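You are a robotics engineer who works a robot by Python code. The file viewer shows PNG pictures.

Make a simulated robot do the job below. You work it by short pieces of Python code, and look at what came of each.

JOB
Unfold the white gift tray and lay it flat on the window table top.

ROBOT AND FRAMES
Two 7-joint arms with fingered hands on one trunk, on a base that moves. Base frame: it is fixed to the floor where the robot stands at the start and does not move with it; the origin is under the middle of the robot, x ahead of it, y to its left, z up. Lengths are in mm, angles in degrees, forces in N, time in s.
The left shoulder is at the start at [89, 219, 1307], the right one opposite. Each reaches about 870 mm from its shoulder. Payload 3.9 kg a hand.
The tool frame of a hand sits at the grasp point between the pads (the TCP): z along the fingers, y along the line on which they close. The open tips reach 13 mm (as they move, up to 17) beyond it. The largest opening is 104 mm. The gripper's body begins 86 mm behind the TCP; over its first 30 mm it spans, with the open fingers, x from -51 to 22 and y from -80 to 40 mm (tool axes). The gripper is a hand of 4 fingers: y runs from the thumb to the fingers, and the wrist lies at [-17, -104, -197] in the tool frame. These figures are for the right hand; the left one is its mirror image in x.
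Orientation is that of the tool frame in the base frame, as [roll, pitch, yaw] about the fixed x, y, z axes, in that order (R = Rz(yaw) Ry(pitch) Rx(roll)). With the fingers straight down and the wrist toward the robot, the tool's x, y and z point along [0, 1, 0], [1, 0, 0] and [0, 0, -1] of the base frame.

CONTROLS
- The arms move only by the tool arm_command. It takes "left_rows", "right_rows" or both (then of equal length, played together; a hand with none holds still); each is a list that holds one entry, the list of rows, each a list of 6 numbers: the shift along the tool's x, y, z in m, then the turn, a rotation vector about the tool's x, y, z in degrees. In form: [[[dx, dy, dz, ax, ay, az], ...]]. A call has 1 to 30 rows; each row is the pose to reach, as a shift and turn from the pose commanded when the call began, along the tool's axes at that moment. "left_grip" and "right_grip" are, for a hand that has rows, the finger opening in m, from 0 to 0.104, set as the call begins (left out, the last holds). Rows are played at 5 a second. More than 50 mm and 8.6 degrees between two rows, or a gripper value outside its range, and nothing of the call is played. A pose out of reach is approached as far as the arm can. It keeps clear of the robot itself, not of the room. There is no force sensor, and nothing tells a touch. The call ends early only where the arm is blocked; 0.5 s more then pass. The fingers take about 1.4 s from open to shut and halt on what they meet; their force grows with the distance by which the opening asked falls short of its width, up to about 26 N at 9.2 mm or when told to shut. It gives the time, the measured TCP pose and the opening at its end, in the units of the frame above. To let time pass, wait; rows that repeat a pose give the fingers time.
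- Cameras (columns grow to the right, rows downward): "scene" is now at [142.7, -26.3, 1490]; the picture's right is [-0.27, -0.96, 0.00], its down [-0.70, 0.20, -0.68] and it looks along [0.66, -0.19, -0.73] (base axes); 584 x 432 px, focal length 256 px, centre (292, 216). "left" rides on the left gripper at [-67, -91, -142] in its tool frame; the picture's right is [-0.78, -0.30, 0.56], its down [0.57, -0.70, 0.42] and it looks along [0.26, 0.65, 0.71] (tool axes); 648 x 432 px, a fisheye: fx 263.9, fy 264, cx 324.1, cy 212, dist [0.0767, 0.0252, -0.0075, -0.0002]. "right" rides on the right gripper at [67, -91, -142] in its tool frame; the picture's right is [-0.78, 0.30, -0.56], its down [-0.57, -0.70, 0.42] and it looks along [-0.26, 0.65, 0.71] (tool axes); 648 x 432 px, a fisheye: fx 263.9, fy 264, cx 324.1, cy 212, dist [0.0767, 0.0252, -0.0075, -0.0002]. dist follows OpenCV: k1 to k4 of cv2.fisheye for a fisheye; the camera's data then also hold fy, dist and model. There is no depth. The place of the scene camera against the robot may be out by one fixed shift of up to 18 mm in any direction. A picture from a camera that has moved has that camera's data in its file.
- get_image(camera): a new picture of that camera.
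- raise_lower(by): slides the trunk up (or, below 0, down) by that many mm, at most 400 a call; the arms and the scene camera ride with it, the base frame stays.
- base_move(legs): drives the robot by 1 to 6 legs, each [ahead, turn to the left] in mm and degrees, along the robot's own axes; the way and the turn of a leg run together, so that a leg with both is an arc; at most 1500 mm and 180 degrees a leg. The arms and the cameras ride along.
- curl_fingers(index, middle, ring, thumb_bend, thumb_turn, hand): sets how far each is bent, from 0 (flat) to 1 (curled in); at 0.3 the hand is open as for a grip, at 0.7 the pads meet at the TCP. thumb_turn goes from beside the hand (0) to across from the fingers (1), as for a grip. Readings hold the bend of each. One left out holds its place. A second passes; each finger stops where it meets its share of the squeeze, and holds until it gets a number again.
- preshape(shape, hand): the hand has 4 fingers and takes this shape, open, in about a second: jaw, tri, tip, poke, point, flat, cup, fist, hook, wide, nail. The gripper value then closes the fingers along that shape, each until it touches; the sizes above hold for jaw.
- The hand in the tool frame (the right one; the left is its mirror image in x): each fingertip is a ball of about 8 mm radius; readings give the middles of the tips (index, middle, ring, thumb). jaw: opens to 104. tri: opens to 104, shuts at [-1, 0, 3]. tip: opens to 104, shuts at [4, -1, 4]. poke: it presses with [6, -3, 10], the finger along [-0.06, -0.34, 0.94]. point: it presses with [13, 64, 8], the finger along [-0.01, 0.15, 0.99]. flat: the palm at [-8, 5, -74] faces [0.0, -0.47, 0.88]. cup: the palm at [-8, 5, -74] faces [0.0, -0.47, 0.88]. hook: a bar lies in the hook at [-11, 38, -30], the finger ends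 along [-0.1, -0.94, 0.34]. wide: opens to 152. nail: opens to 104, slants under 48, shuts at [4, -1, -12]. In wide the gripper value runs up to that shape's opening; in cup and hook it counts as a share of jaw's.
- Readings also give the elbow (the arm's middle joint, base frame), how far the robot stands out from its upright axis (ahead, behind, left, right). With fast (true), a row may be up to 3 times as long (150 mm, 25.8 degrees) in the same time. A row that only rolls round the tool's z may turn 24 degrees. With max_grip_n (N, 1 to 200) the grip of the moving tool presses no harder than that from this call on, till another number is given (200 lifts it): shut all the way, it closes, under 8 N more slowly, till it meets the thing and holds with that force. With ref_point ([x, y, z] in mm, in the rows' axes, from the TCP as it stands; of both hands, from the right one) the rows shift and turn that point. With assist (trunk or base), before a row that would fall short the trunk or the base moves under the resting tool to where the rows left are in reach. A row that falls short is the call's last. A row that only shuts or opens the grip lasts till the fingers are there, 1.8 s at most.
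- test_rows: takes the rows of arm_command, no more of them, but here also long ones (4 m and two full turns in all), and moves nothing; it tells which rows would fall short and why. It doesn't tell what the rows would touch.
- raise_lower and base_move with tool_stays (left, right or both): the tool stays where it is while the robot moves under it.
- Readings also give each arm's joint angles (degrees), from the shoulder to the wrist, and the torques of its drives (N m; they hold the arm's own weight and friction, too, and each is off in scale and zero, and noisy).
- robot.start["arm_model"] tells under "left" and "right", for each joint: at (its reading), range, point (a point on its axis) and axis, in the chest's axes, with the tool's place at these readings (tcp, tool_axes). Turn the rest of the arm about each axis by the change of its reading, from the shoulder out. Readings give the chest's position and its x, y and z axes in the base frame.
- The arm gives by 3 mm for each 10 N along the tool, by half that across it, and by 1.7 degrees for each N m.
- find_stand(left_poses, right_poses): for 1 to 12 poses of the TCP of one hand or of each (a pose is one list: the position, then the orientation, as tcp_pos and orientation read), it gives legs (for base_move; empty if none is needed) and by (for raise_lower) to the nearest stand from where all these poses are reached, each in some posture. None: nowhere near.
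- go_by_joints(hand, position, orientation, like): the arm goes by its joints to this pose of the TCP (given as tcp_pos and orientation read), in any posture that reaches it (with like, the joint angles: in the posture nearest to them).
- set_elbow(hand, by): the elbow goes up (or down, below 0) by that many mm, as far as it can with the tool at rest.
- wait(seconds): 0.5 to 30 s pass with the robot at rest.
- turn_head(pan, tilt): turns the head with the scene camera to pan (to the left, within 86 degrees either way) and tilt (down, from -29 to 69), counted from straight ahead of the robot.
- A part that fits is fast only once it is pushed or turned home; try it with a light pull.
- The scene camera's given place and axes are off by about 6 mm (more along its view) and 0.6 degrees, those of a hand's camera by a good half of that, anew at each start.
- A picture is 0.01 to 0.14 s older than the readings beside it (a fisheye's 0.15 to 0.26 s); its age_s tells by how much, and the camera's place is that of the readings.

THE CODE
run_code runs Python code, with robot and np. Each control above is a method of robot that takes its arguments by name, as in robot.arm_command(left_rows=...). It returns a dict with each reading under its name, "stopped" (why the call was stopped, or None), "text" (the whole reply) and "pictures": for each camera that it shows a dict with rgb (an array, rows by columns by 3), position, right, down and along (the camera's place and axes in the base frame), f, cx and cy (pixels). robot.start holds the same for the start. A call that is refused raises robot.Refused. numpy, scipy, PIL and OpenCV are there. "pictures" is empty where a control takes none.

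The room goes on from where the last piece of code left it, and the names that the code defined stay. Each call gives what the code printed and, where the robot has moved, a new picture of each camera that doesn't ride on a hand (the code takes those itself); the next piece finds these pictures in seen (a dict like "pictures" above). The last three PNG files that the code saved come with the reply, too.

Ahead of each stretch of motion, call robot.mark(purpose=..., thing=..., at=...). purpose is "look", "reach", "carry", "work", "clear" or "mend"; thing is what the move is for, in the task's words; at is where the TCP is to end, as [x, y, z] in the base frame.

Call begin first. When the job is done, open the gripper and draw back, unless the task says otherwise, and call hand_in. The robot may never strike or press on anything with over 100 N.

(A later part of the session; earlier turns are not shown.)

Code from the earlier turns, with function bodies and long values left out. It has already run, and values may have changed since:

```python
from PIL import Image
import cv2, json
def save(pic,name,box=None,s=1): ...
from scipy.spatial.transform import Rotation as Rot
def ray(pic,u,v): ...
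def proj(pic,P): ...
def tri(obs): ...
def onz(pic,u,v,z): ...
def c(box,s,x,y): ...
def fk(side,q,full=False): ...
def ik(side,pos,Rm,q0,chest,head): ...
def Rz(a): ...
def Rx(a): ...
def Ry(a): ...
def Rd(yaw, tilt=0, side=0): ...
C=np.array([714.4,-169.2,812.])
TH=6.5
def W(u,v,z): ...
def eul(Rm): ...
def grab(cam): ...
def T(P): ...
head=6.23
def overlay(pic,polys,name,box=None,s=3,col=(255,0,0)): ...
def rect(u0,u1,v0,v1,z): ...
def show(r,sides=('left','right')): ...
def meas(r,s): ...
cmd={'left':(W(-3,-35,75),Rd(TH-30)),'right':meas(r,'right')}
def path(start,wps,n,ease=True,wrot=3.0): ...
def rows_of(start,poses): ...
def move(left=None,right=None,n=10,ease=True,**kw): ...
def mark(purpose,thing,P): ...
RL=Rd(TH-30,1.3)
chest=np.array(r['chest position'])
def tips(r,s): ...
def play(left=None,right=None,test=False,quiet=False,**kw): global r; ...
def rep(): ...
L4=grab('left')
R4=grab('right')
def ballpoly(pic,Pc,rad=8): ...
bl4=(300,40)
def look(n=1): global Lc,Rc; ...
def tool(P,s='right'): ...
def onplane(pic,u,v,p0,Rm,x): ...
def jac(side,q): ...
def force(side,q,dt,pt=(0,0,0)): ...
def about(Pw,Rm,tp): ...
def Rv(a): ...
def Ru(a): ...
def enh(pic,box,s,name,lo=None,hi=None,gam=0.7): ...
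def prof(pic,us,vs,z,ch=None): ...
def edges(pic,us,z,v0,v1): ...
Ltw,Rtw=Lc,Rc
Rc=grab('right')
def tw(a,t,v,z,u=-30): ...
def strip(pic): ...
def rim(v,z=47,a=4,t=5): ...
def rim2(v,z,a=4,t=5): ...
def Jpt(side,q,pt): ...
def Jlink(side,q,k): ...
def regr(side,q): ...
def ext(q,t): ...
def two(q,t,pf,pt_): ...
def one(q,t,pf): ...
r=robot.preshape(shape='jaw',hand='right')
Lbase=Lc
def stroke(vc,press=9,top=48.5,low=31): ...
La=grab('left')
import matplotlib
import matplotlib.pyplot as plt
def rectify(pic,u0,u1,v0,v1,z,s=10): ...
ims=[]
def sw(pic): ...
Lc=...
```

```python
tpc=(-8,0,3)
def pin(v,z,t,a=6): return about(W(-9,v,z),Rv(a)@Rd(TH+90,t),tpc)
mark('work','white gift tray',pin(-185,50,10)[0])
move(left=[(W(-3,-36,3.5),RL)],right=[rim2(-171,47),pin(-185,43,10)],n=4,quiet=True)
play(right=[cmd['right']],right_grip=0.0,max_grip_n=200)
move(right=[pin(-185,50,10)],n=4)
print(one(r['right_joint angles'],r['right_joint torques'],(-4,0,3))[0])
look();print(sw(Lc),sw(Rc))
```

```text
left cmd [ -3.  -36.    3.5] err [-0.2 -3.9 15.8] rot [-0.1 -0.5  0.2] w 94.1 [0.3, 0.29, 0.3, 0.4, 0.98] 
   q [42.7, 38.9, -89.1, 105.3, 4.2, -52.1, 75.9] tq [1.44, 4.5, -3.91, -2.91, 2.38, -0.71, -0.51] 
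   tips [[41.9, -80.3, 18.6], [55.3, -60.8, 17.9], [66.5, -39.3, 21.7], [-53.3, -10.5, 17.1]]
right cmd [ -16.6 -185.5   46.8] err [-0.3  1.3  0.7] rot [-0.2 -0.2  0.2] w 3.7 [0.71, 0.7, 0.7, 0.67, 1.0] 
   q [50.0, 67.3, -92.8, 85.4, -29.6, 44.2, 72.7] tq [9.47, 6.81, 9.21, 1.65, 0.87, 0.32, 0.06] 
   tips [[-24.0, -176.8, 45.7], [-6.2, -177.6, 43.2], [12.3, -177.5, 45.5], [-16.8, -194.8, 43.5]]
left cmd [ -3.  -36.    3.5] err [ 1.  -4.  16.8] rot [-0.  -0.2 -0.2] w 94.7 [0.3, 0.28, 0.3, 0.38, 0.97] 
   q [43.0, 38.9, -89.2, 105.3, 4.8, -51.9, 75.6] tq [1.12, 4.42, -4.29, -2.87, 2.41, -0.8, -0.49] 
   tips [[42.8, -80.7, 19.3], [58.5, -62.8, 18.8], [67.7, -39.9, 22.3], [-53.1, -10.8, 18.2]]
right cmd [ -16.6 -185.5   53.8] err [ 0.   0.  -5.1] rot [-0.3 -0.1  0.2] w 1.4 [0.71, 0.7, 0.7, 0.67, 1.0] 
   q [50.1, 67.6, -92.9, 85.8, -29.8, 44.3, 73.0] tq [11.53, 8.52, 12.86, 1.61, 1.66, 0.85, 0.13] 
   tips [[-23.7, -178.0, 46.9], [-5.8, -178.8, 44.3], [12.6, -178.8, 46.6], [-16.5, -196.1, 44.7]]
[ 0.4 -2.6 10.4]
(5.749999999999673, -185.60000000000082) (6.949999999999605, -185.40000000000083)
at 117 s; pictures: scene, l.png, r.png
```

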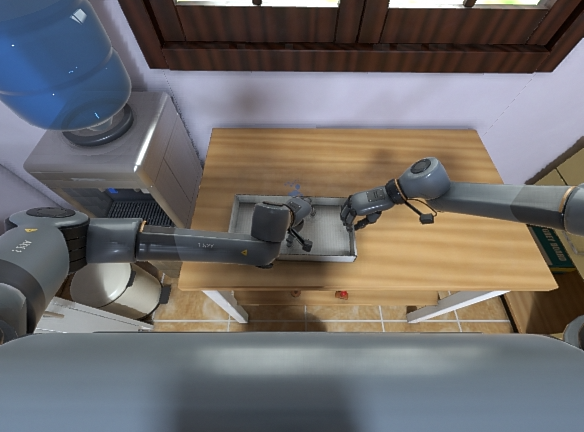

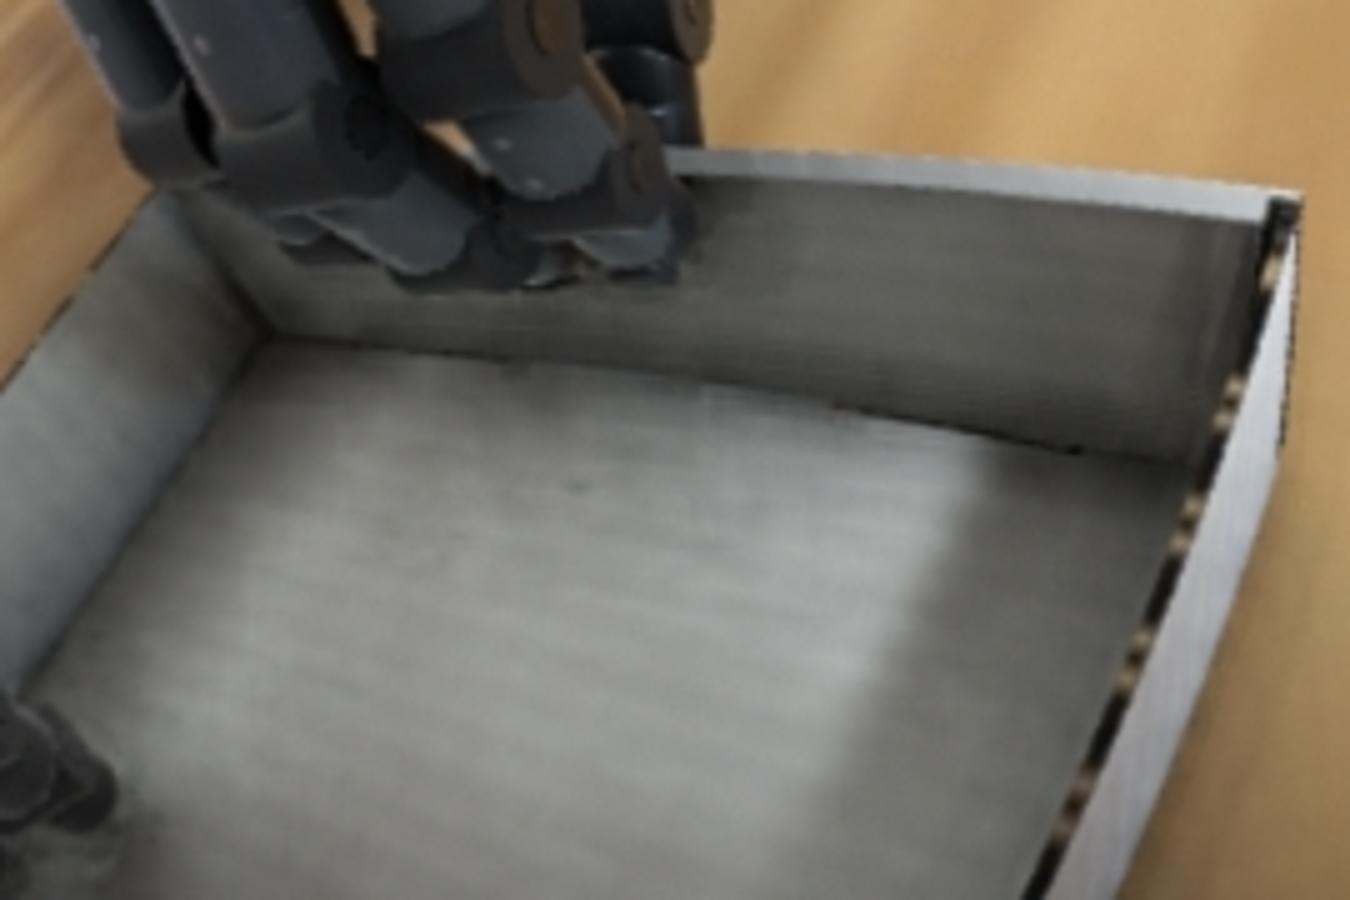

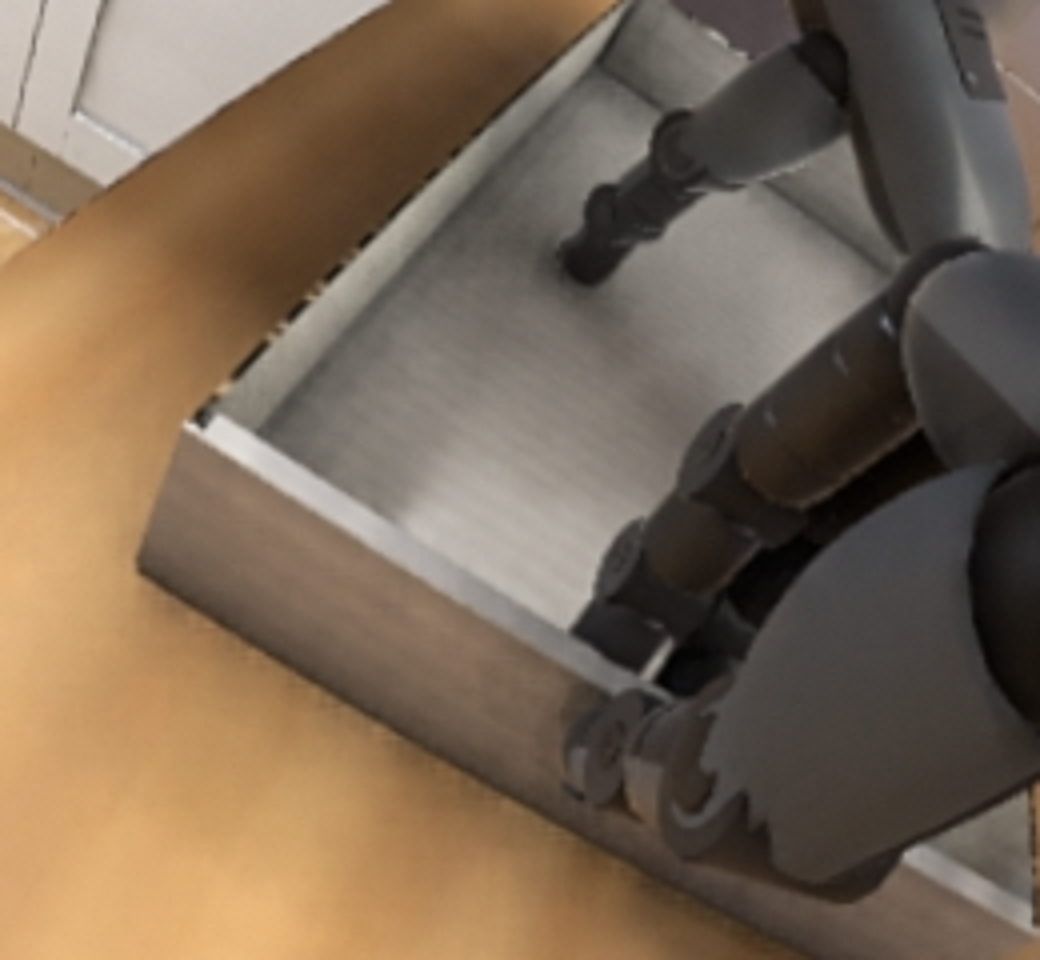

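```python
mark('work','white gift tray',pin(-186,55,35)[0])
move(right=[pin(-185,54.5,13),pin(-186,55,35)],n=6)
def stat():
    global Lc,Rc
    Lc=grab('left');Rc=grab('right')
    print('L %.2f %.1f R %.2f'%(*sw(Lc),sw(Rc)[0]),'F',one(r['right_joint angles'],r['right_joint torques'],(-4,0,3))[0],'tips z',tips(r,'right')[:,2],'v',tips(r,'right')[:,1])
stat();look()
```

```text
left cmd [ -3.  -36.    3.5] err [ 2.6 -5.7 16.3] rot [-0.3 -0.4 -0.3] w 95.7 [0.3, 0.29, 0.3, 0.37, 0.97] 
   q [43.9, 39.2, -90.0, 105.6, 4.4, -51.7, 76.7] tq [0.43, 4.69, -4.25, -2.59, 2.42, -0.85, -0.46] 
   tips [[44.4, -82.5, 19.2], [58.6, -62.8, 18.4], [69.4, -41.7, 22.1], [-52.6, -12.5, 17.1]]
right cmd [ -16.7 -187.7   58.3] err [-0.4  0.3 -7.7] rot [-0.6 -0.   0.1] w 0.2 [0.7, 0.69, 0.68, 0.67, 1.0] 
   q [36.6, 62.8, -84.1, 74.7, -7.6, 61.8, 50.2] tq [12.44, 9.36, 14.76, 3.55, 2.45, 2.51, 0.23] 
   tips [[-23.8, -178.7, 52.2], [-6.3, -178.1, 48.8], [13.0, -180.1, 52.3], [-16.6, -194.9, 42.8]]
L 5.55 -187.2 R 8.55 F [ 1.1 -2.6 15.1] tips z [52.2 48.8 52.3 42.8] v [-178.7 -178.1 -180.1 -194.9]
at 121 s; pictures: scene, l.png, r.png
```

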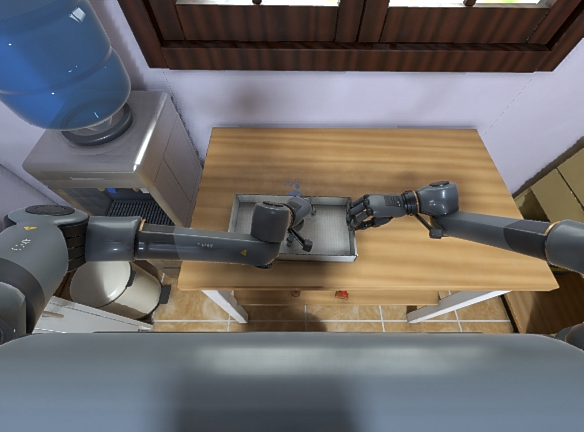

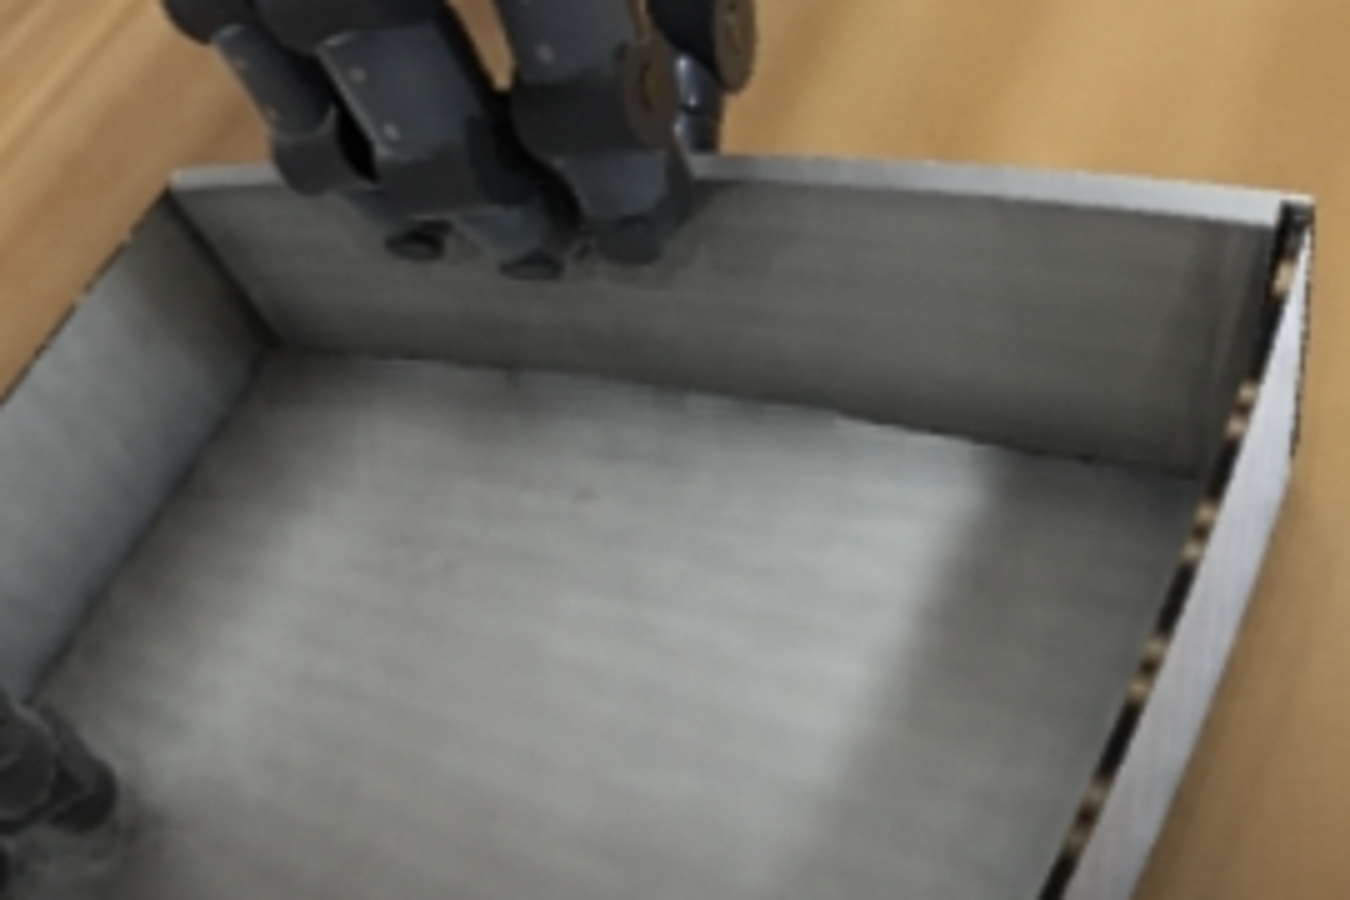

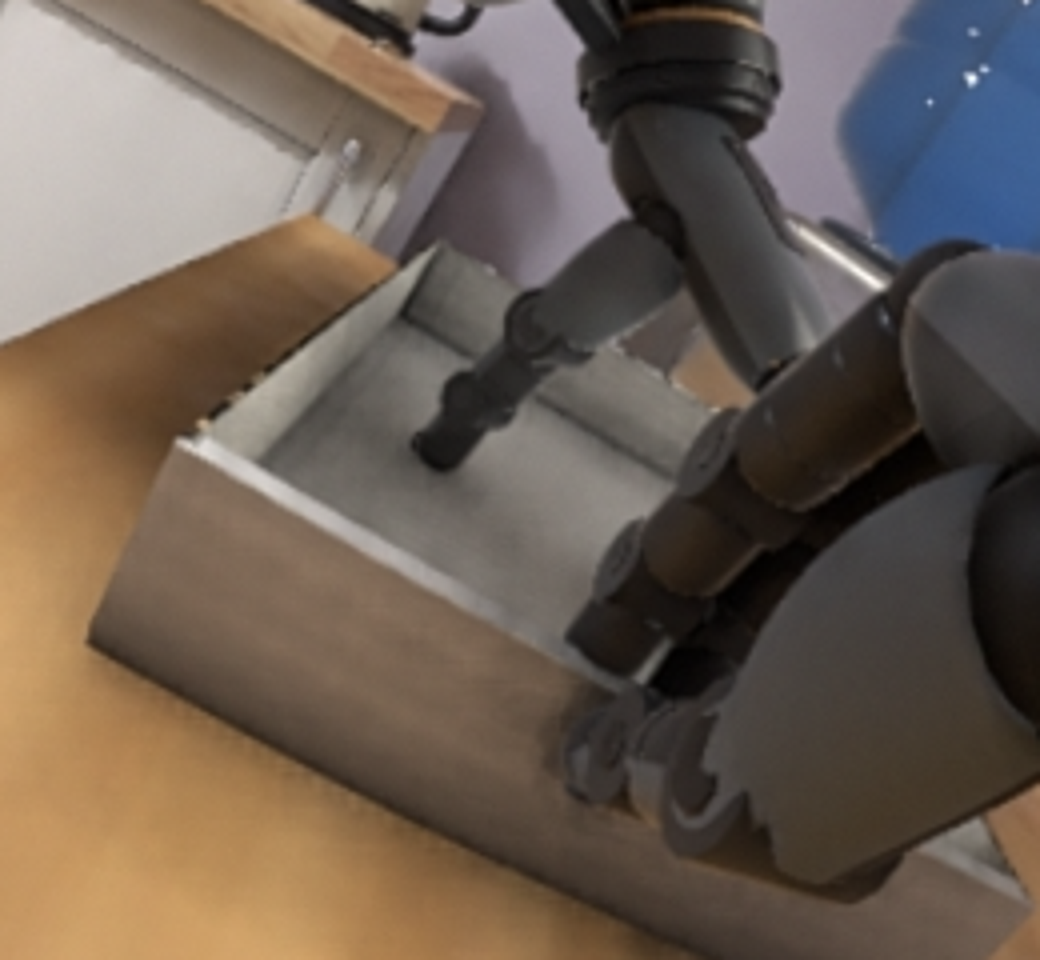

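```python
for k in range(2):
    move(right=[pin(-186,55,3)],n=5,quiet=True);stat()
    if k==0: save(Lc,'la.png',(300,40,570,220),5)
    move(right=[pin(-186,55,30)],n=5,quiet=True);stat()
save(Lc,'l.png',(300,40,570,220),5)
```

```text
L 5.60 -187.8 R 6.95 F [ 0.3 -4.2 14.5] tips z [49.2 46.2 48.9 49.1] v [-179.2 -178.8 -179.1 -194.9]
L 5.45 -184.6 R 7.90 F [-0.6  3.1  0.8] tips z [61.5 57.7 61.  58.9] v [-188.5 -184.7 -186.7 -193. ]
L 5.75 -185.9 R 7.00 F [ 1.  -0.6 -5.2] tips z [60.3 56.3 59.1 62.2] v [-182.5 -181.6 -182.1 -186.6]
L 5.75 -183.5 R 7.60 F [ 0.6  5.3 -5.4] tips z [59.4 59.2 60.2 61. ] v [-186.5 -183.5 -188.1 -190. ]
at 134 s; pictures: scene, la.png, l.png
```

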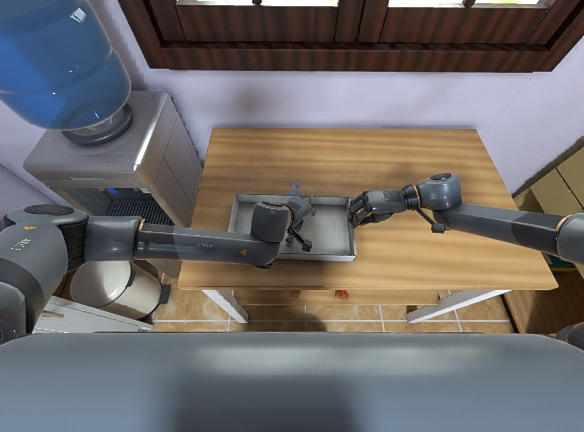

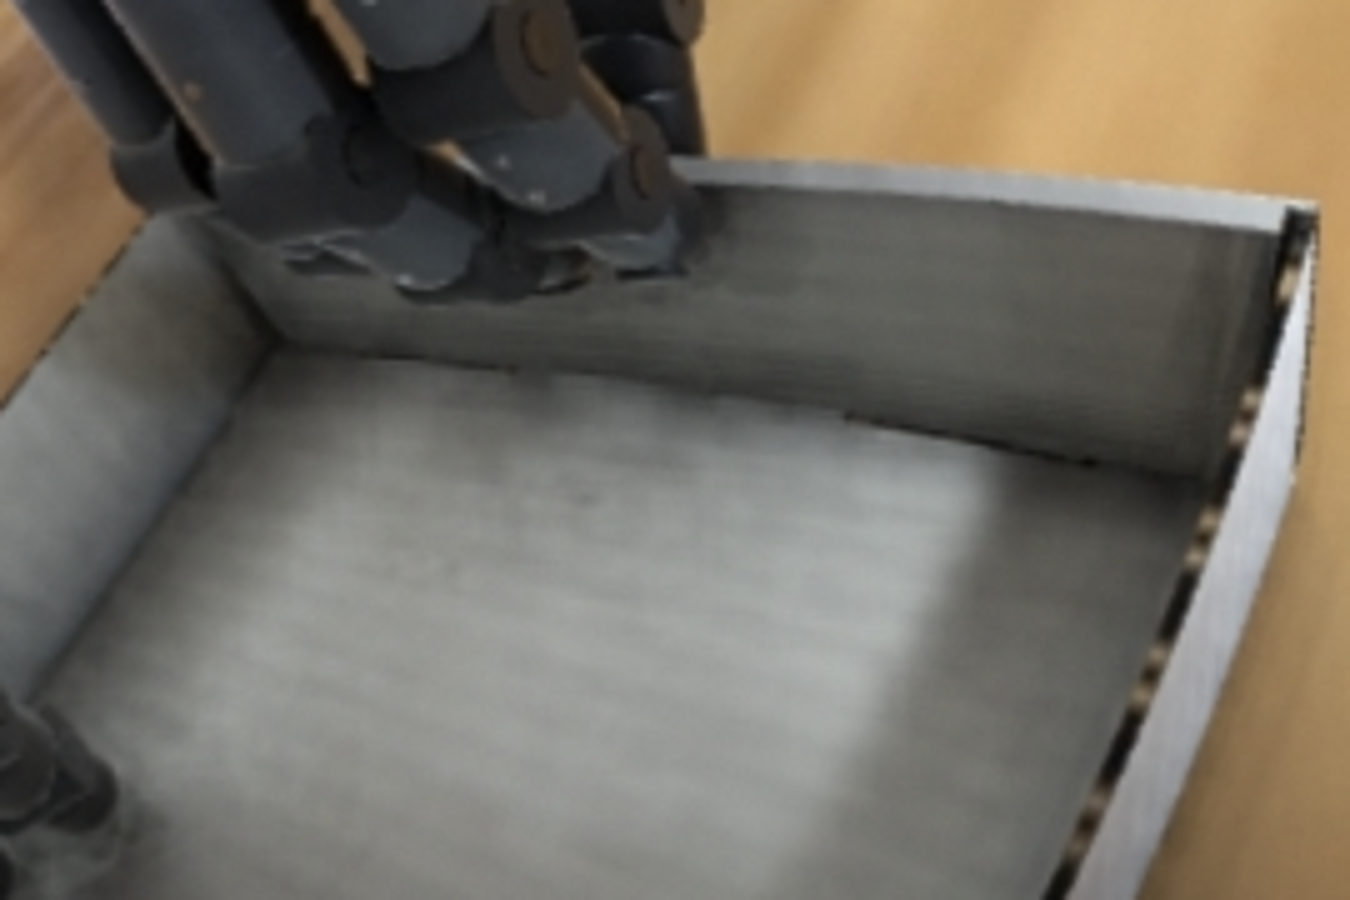

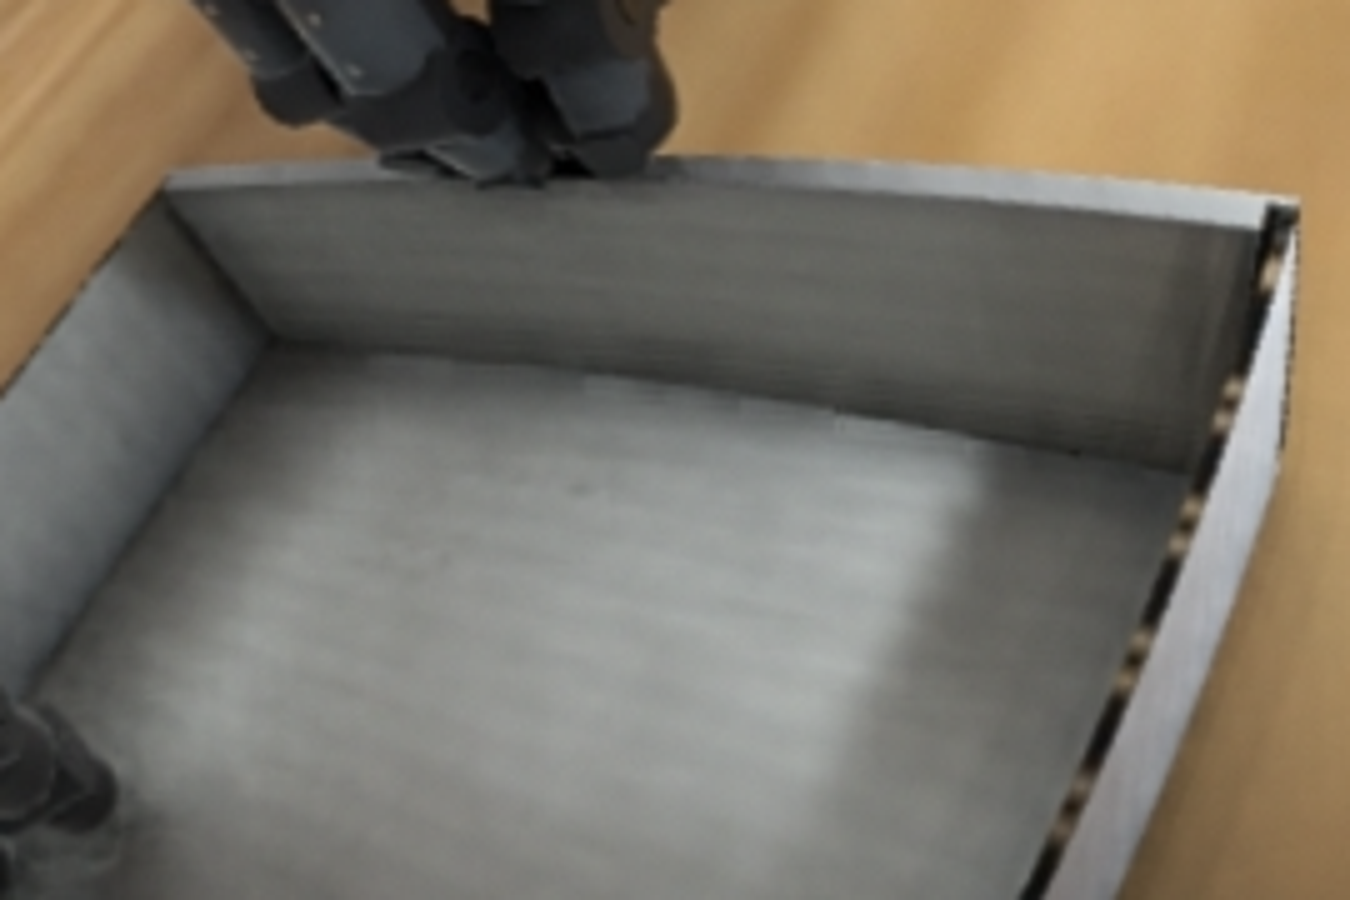

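```python
mark('mend','white gift tray',pin(-185,43.5,-4)[0])
move(left=[(W(-3,-37,9),RL)],right=[pin(-185,60,20),pin(-185,57,2)],n=5,right_grip=0.016,quiet=True)
Lc=grab('left');wd,a=sw(Lc);vm=a-1.0;print(wd,a)
move(right=[pin(vm,43.5,-4)],n=3)
stat()
mark('work','white gift tray',pin(vm,46,42)[0])
play(right=[pin(vm,43.5+0.05*(t+4),t) for t in (-2,1,4,7,10)],right_grip=0.0,quiet=True);stat();print(r['right_width']);save(Lc,'la.png',(300,40,570,220),5)
play(right=[pin(vm,43.5+0.05*(t+4),t) for t in (16,24,32,39,42)],quiet=True);stat();print(r['right_width']);save(Lc,'l.png',(300,40,570,220),5)
```

```text
5.5499999999996845 -185.60000000000082
left cmd [ -3. -37.   9.] err [ 1.5 -3.6 10.7] rot [-0.2 -0.7 -0.2] w 94.1 [0.3, 0.3, 0.3, 0.4, 0.98] 
   q [43.7, 39.2, -89.9, 105.6, 4.3, -51.8, 76.7] tq [5.21, 4.09, 0.55, -0.08, 1.08, -0.58, -0.31] 
   tips [[43.4, -81.3, 19.2], [56.1, -61.9, 18.1], [68.3, -40.5, 22.3], [-52.3, -10.5, 16.4]]
right cmd [ -16.6 -186.4   47.3] err [ 0.6  0.9 -0.1] rot [-0.1 -0.1 -0.1] w 16.6 [0.64, 0.64, 0.64, 0.63, 1.0] 
   q [63.6, 66.0, -104.3, 88.9, -43.1, 38.9, 90.8] tq [10.09, 5.92, 8.35, 1.31, 0.68, 0.1, 0.01] 
   tips [[-24.4, -169.8, 43.4], [-5.3, -170.2, 40.8], [15.4, -169.3, 42.4], [-16.1, -203.2, 45.5]]
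L 5.60 -187.4 R 6.75 F [ 0.1 -0.4 -0.3] tips z [43.4 40.8 42.4 45.5] v [-169.8 -170.2 -169.3 -203.2]
L 5.85 -187.2 R 7.10 F [ 0.2 -1.8  2.3] tips z [46.4 44.4 45.4 44.4] v [-179.  -177.8 -179.2 -195.5]
0.9
L 5.60 -187.2 R 10.35 F [3.3 0.2 4.9] tips z [50.7 49.5 49.6 41.5] v [-178.2 -178.7 -178.3 -194.6]
0.5
at 144 s; pictures: scene, la.png, l.png
```

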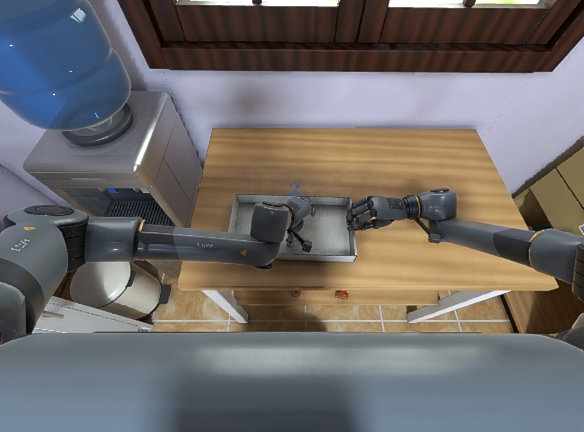

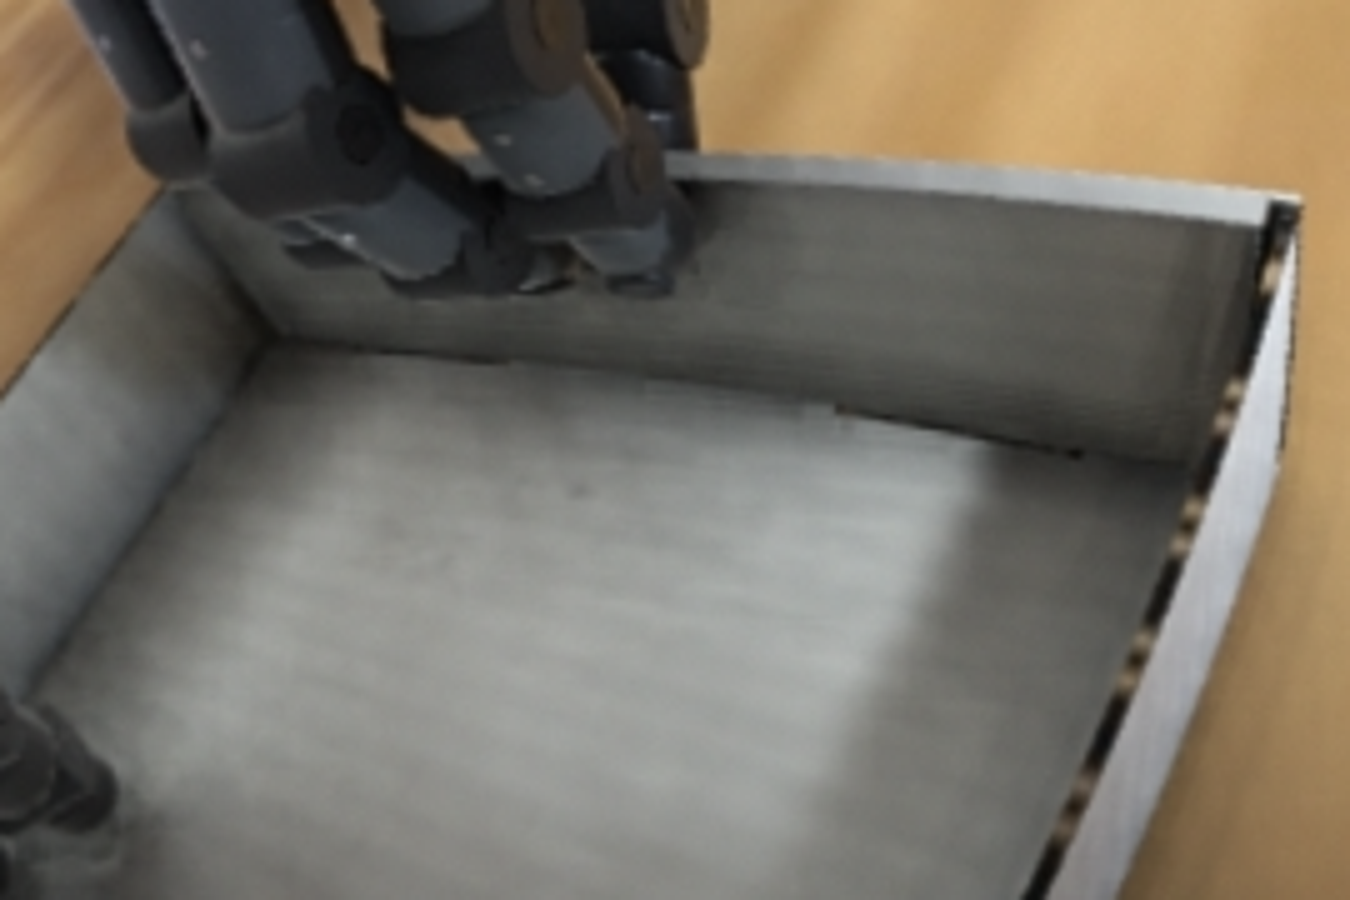

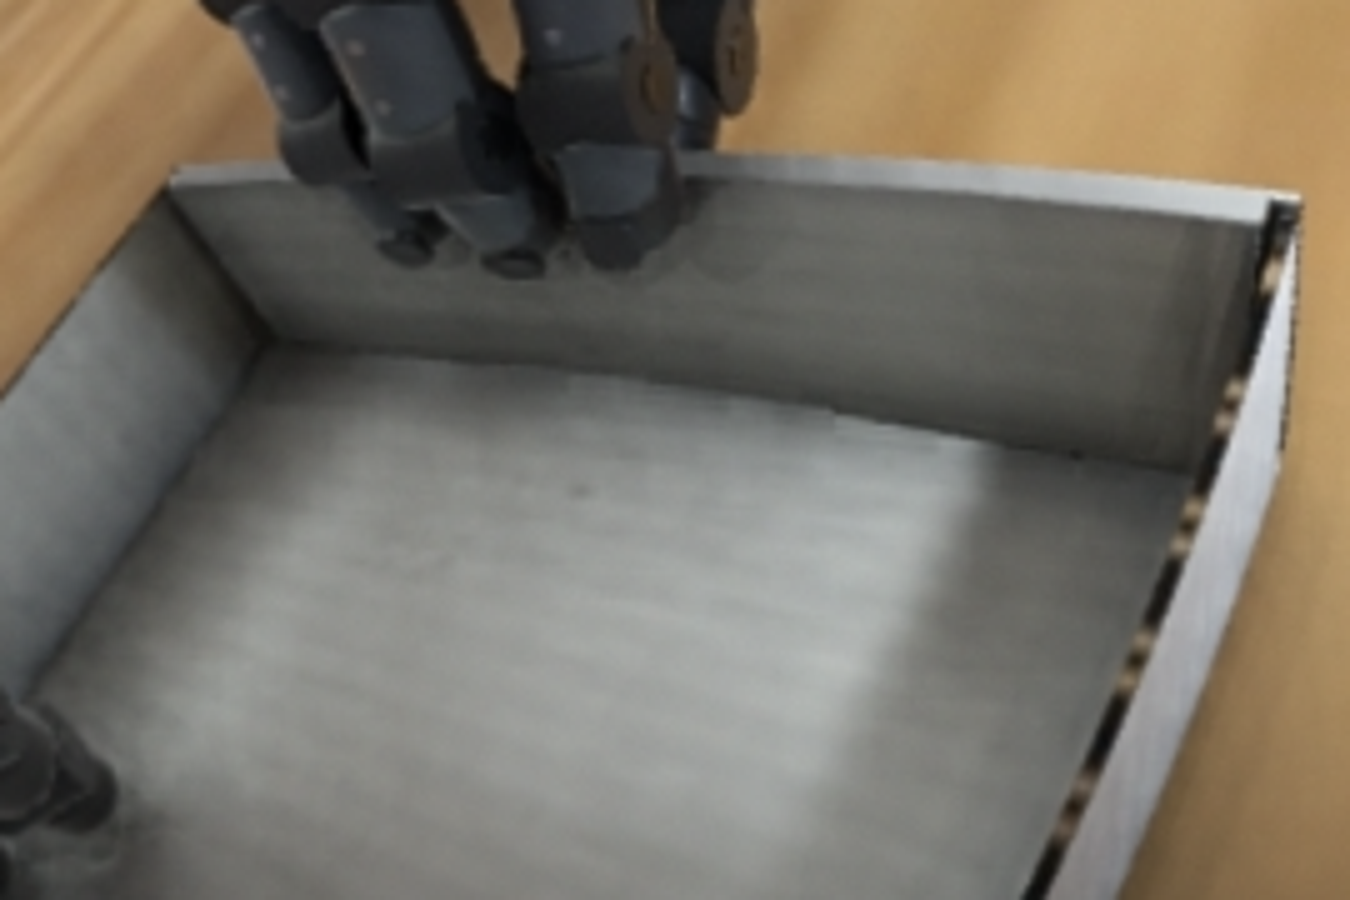

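```python
def pinR(u,v,z,lam,a=5): return about(W(u,v,z),Rv(a)@Ru(lam)@Rd(TH+90),(0,0,3))
def pinL(u,v,z,lam,a=5): return about(W(u,v,z),Rv(a)@Ru(lam)@Rd(TH-90),(0,0,3))
print(np.abs(Ru(20)@Rd(TH+90)-Rd(TH+90,20)).max())
ql=np.array(r['left_joint angles'])
for lam in (-20,0,15):
    q,e=ik('left',*pinL(-65,-187,38,lam),ql,chest,head);print(q,e)
qr=np.array(r['right_joint angles'])
for lam in (-4,42):
    q,e=ik('right',*pinR(35,-187,44,lam),qr,chest,head);print(q,e)
print('left end')
for lam in (20,0,-15):
    q,e=ik('right',*pinR(-65,160,38,lam),qr,chest,head);print(q,e)
for lam in (4,-42):
    q,e=ik('left',*pinL(35,160,44,lam),ql,chest,head);print(q,e)
wl=[(W(-5,-42,55),Rd(TH-35,2)),pinL(-55,-140,80,-15),pinL(-65,-186,70,-20)]
move(left=wl,n=12,test=True)
print(T(onz(Lc,*c(bl4,5,1302,194),861)),T(onz(Lc,*c(bl4,5,172,168),861)))
```

```text
2.220446049250313e-16
[  61.6   26.6 -105.2   85.4    1.4    8.5   63.1] 0.003020199737982987
[ 57.4  20.1 -86.1  93.2  65.9 -39.5  -4.3] 0.007530602863445425
[ 57.3  10.1 -81.3  85.   63.6 -59.6  -4. ] 0.005648533097759541
[  63.9   60.2 -101.7   77.9  -40.3   44.    88.1] 0.003417704389080928
[ 38.3  49.7 -82.8  52.3  -2.8  75.8  48.1] 0.0015023596535859458
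left end
[  60.1   27.1 -103.6   83.9   -8.4   10.6   71. ] 0.0033100773607793884
[  89.4   13.8 -126.4   84.1    6.     7.    88.3] 0.004611338437881089
[ 102.6   -0.7 -136.5   73.9   -2.9   18.6  116.1] 0.005376640846738651
[  78.7   57.4 -125.    82.5  -16.4   36.    75. ] 0.0032288360325431332
[ 42.3  51.6 -91.8  55.8   5.3  73.9  44.4] 0.0076603579226745665
every row is in reach
left fingertips at the last pose, as now bent (base frame): [[668.0, -417.0, 902.0], [691.0, -416.0, 900.0], [715.0, -412.0, 901.0], [664.0, -305.0, 864.0]]
[-104.1 -185.8   49. ] [  84.1 -194.1   49. ]
at 146 s; pictures: scene
```

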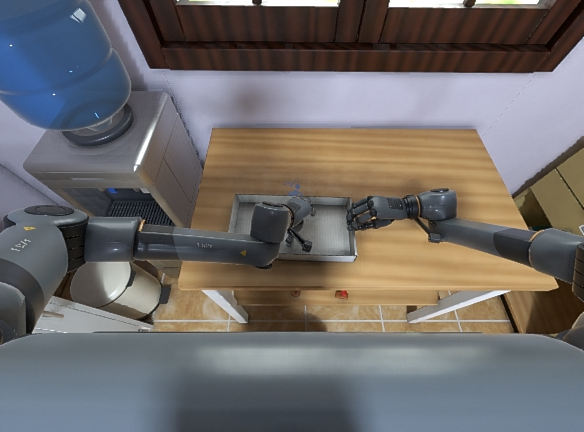

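```python
Pw=W(-10,-186.9,0);TH=4.1;C=Pw+Rz(TH)@np.array([0,169.3,0]);print(C)
def sw(pic,us=(-82,-62),sgn=-1):
    a,b=edges(pic,np.arange(us[0],us[1],1.),49,-185,-150);return b-a,a
mark('reach','white gift tray',pinR(42,-169.3,43,0)[0])
play(right=[cmd['right']],right_grip=0.016,quiet=True)
p_,R_=cmd['left']
move(left=[(p_+[0,0,50],R_),(W(-25,-60,85),Rd(TH-55,10))],right=[pinR(5,-169.3,44,30),pinR(42,-169.3,43,0)],n=8,left_grip=0.018,quiet=True)
move(left=[pinL(-55,-140,80,-15),pinL(-60,-169,68,-18)],n=7)
Lc=grab('left');Rc=grab('right');save(Lc,'l.png',s=2);save(Rc,'r.png',s=2)
```

```text
[ 713.5 -187.2  812. ]
Traceback (most recent call last):
  File "code51", line 9, in <module>
    move(left=[pinL(-55,-140,80,-15),pinL(-60,-169,68,-18)],n=7)
    ~~~~^^^^^^^^^^^^^^^^^^^^^^^^^^^^^^^^^^^^^^^^^^^^^^^^^^^^^^^^
  File "code12", line 34, in move
    return play(None if left is None else path(cmd['left'],left,n,ease),None if right is None else path(cmd['right'],right,n,ease),**kw)
  File "code15", line 12, in play
    r=robot.arm_command(**a,**kw)
Refused: row 2 steps farther than a row can; nothing moved
at 151 s; pictures: scene
```

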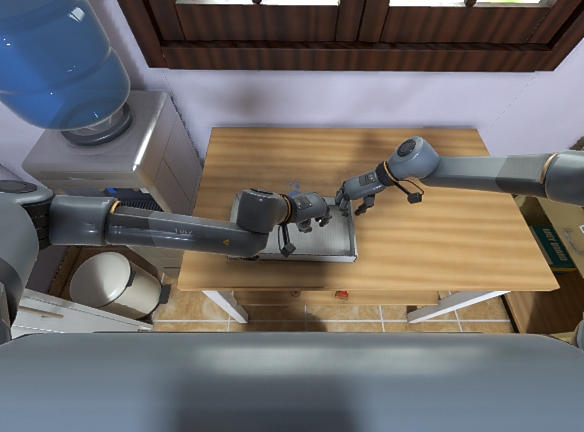

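```python
def okrows(start,ps):
    prev=start
    for p_ in ps:
        if np.linalg.norm(p_[0]-prev[0])>45 or np.degrees(Rot.from_matrix(p_[1]@prev[1].T).magnitude())>8.3: return False
        prev=p_
    return True
def move(left=None,right=None,n=10,ease=True,**kw):
    while True:
        a=None if left is None else path(cmd['left'],left,n,ease);b=None if right is None else path(cmd['right'],right,n,ease)
        if (a is None or okrows(cmd['left'],a)) and (b is None or okrows(cmd['right'],b)) or n>=30: break
        n+=1
    return play(a,b,**kw)
mark('reach','white gift tray',pinL(-60,-169,38,-18)[0])
move(left=[pinL(-55,-140,80,-15),pinL(-60,-169,68,-18)],n=7)
Lc=grab('left');Rc=grab('right');save(Lc,'l.png',s=2);save(Rc,'r.png',s=2)
```

```text
left cmd [ -59.8 -168.1   70.8] err [ 0.9 -0.2 -0.7] rot [-0.1  0.3 -0.1] w 19.1 [0.63, 0.63, 0.63, 0.63, 1.0] 
   q [73.1, 28.4, -111.1, 96.5, 33.8, 4.4, 39.2] tq [13.91, 3.14, 7.96, 2.48, -0.6, 0.71, -0.22] 
   tips [[-66.9, -185.0, 72.1], [-47.7, -185.1, 69.9], [-28.0, -185.0, 71.5], [-59.8, -152.2, 62.2]]
right cmd [  42.3 -169.3   46. ] err [0.7 0.4 0.1] rot [ 0.1  0.2 -0.2] w 18.2 [0.64, 0.63, 0.64, 0.63, 1.0] 
   q [61.7, 62.2, -101.5, 79.4, -33.9, 42.0, 83.4] tq [10.31, 5.35, 8.91, -0.05, 0.8, 0.26, -0.03] 
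   tips [[35.0, -153.6, 43.6], [53.7, -152.6, 41.2], [74.4, -153.1, 43.1], [42.9, -185.8, 42.9]]
at 153 s; pictures: scene, l.png, r.png
```

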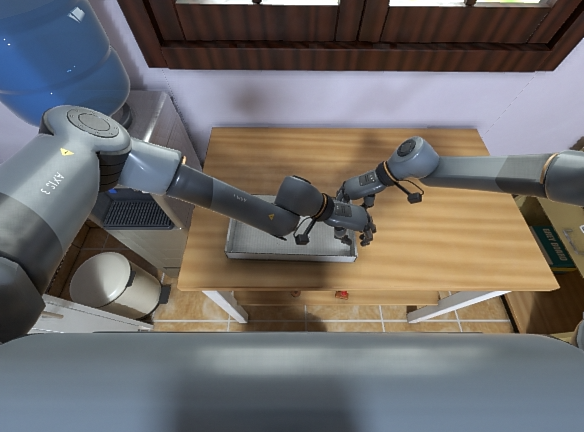

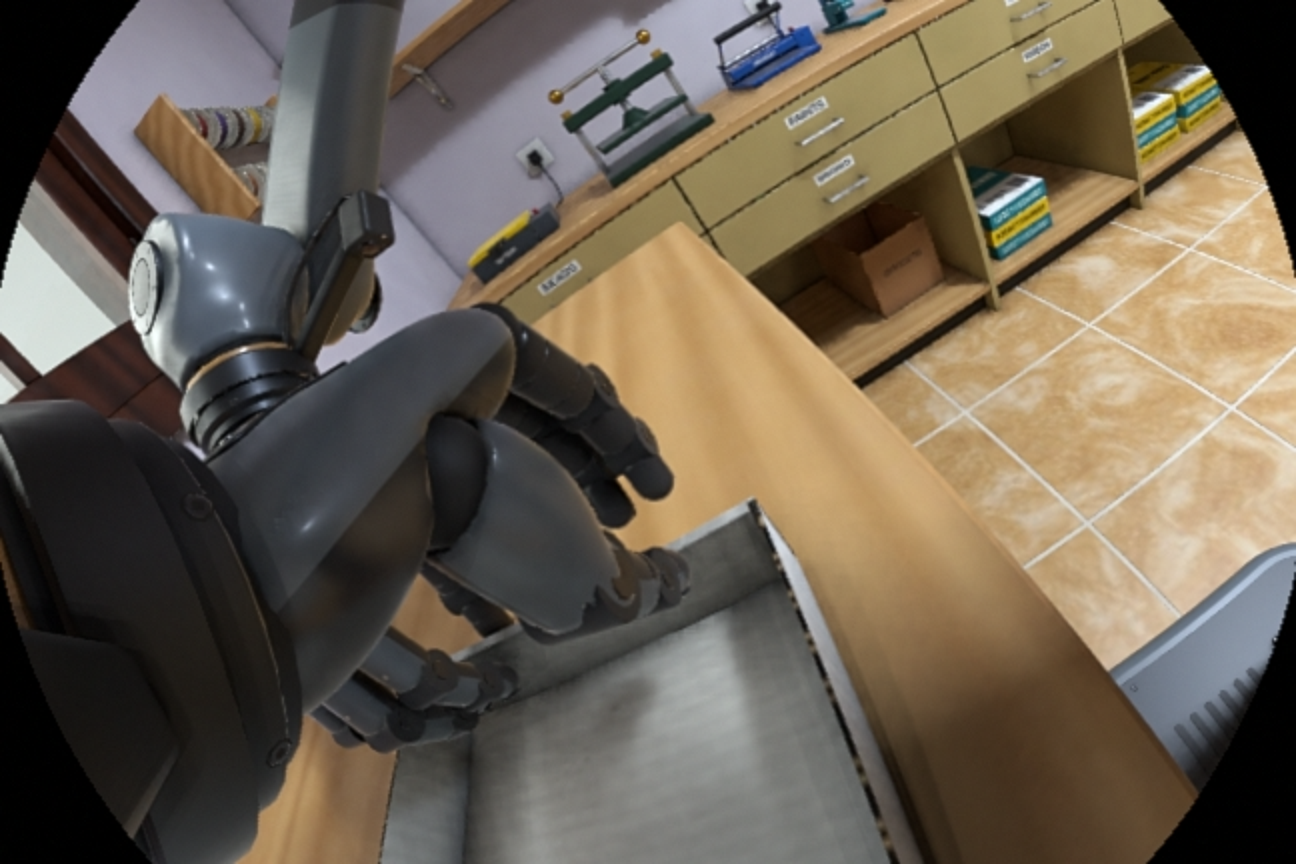

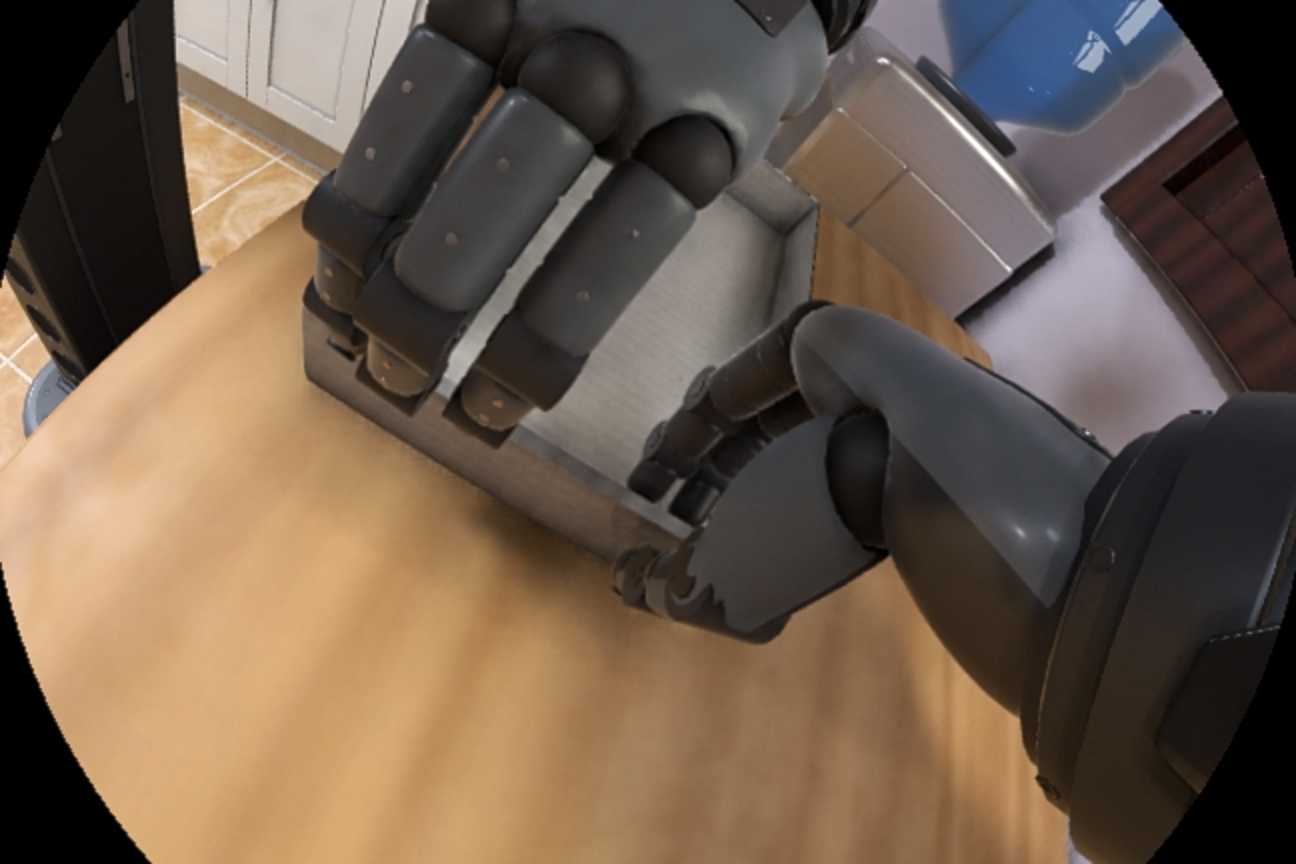

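```python
move(left=[pinL(-60,-169.3,39,-18)],n=4,quiet=True)
La=grab('left');Ra=grab('right');print(tips(r,'left'))
mark('work','white gift tray',pinR(42,-169.3,44,38)[0])
play(left=[cmd['left']],right=[cmd['right']],left_grip=0.0,right_grip=0.0)
move(left=[pinL(-60,-169.3,39,15)],right=[pinR(42,-169.3,44,36)],n=9)
Lc=grab('left');Rc=grab('right')
save(La,'la.png',(200,200,470,400),5);save(Lc,'l.png',(200,130,470,330),5);save(Rc,'r.png',s=2)
```

```text
[[ -66.  -184.2   42. ]
 [ -46.8 -184.4   39.8]
 [ -27.1 -184.3   41.4]
 [ -59.  -151.5   32.1]]
left cmd [ -59.8 -168.4   41.8] err [ 2.   0.8 -1.7] rot [-0.1  0.2 -0.1] w 4.6 [0.7, 0.69, 0.68, 0.66, 1.0] 
   q [69.8, 25.5, -111.7, 91.3, 33.5, 6.0, 37.5] tq [13.4, 2.77, 7.32, 2.3, -0.51, 0.59, -0.2] 
   tips [[-65.2, -175.5, 38.6], [-46.8, -177.5, 38.0], [-27.6, -178.5, 40.2], [-58.9, -154.2, 33.2]]
right cmd [  42.3 -169.3   46. ] err [-0.1 -0.3 -0.4] rot [ 0.1 -0.  -0.2] w 2.7 [0.7, 0.7, 0.7, 0.68, 1.0] 
   q [61.7, 62.2, -101.5, 79.4, -34.0, 42.0, 83.3] tq [10.51, 5.82, 9.34, 0.23, 0.92, 0.25, 0.03] 
   tips [[35.0, -162.2, 42.3], [53.0, -163.0, 40.9], [71.8, -163.3, 43.3], [42.0, -179.2, 43.7]]
left cmd [ -59.7 -170.1   41.9] err [ 0.1  0.8 -1.9] rot [0.2 0.3 0.4] w 2.3 [0.71, 0.7, 0.7, 0.67, 1.0] 
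   q [82.0, 10.9, -103.8, 87.5, 85.7, -37.6, 2.1] tq [14.36, 1.77, 8.92, 0.62, -0.76, 0.79, -0.21] 
   tips [[-66.4, -175.4, 35.3], [-49.1, -175.6, 34.0], [-30.2, -176.9, 36.9], [-58.8, -159.1, 40.7]]
right cmd [  42.2 -171.1   46.4] err [-0.9 -0.5  0.4] rot [-0.4 -0.1  0.2] w 0.0 [0.7, 0.7, 0.69, 0.68, 1.0] 
   q [38.5, 55.9, -82.6, 62.6, -6.0, 66.1, 50.7] tq [9.7, 5.98, 7.68, 1.76, 0.77, 0.76, 0.13] 
   tips [[34.5, -163.3, 48.5], [52.5, -164.0, 46.7], [71.6, -164.5, 48.3], [40.7, -178.2, 39.7]]
at 158 s; pictures: scene, la.png, l.png, r.png
```

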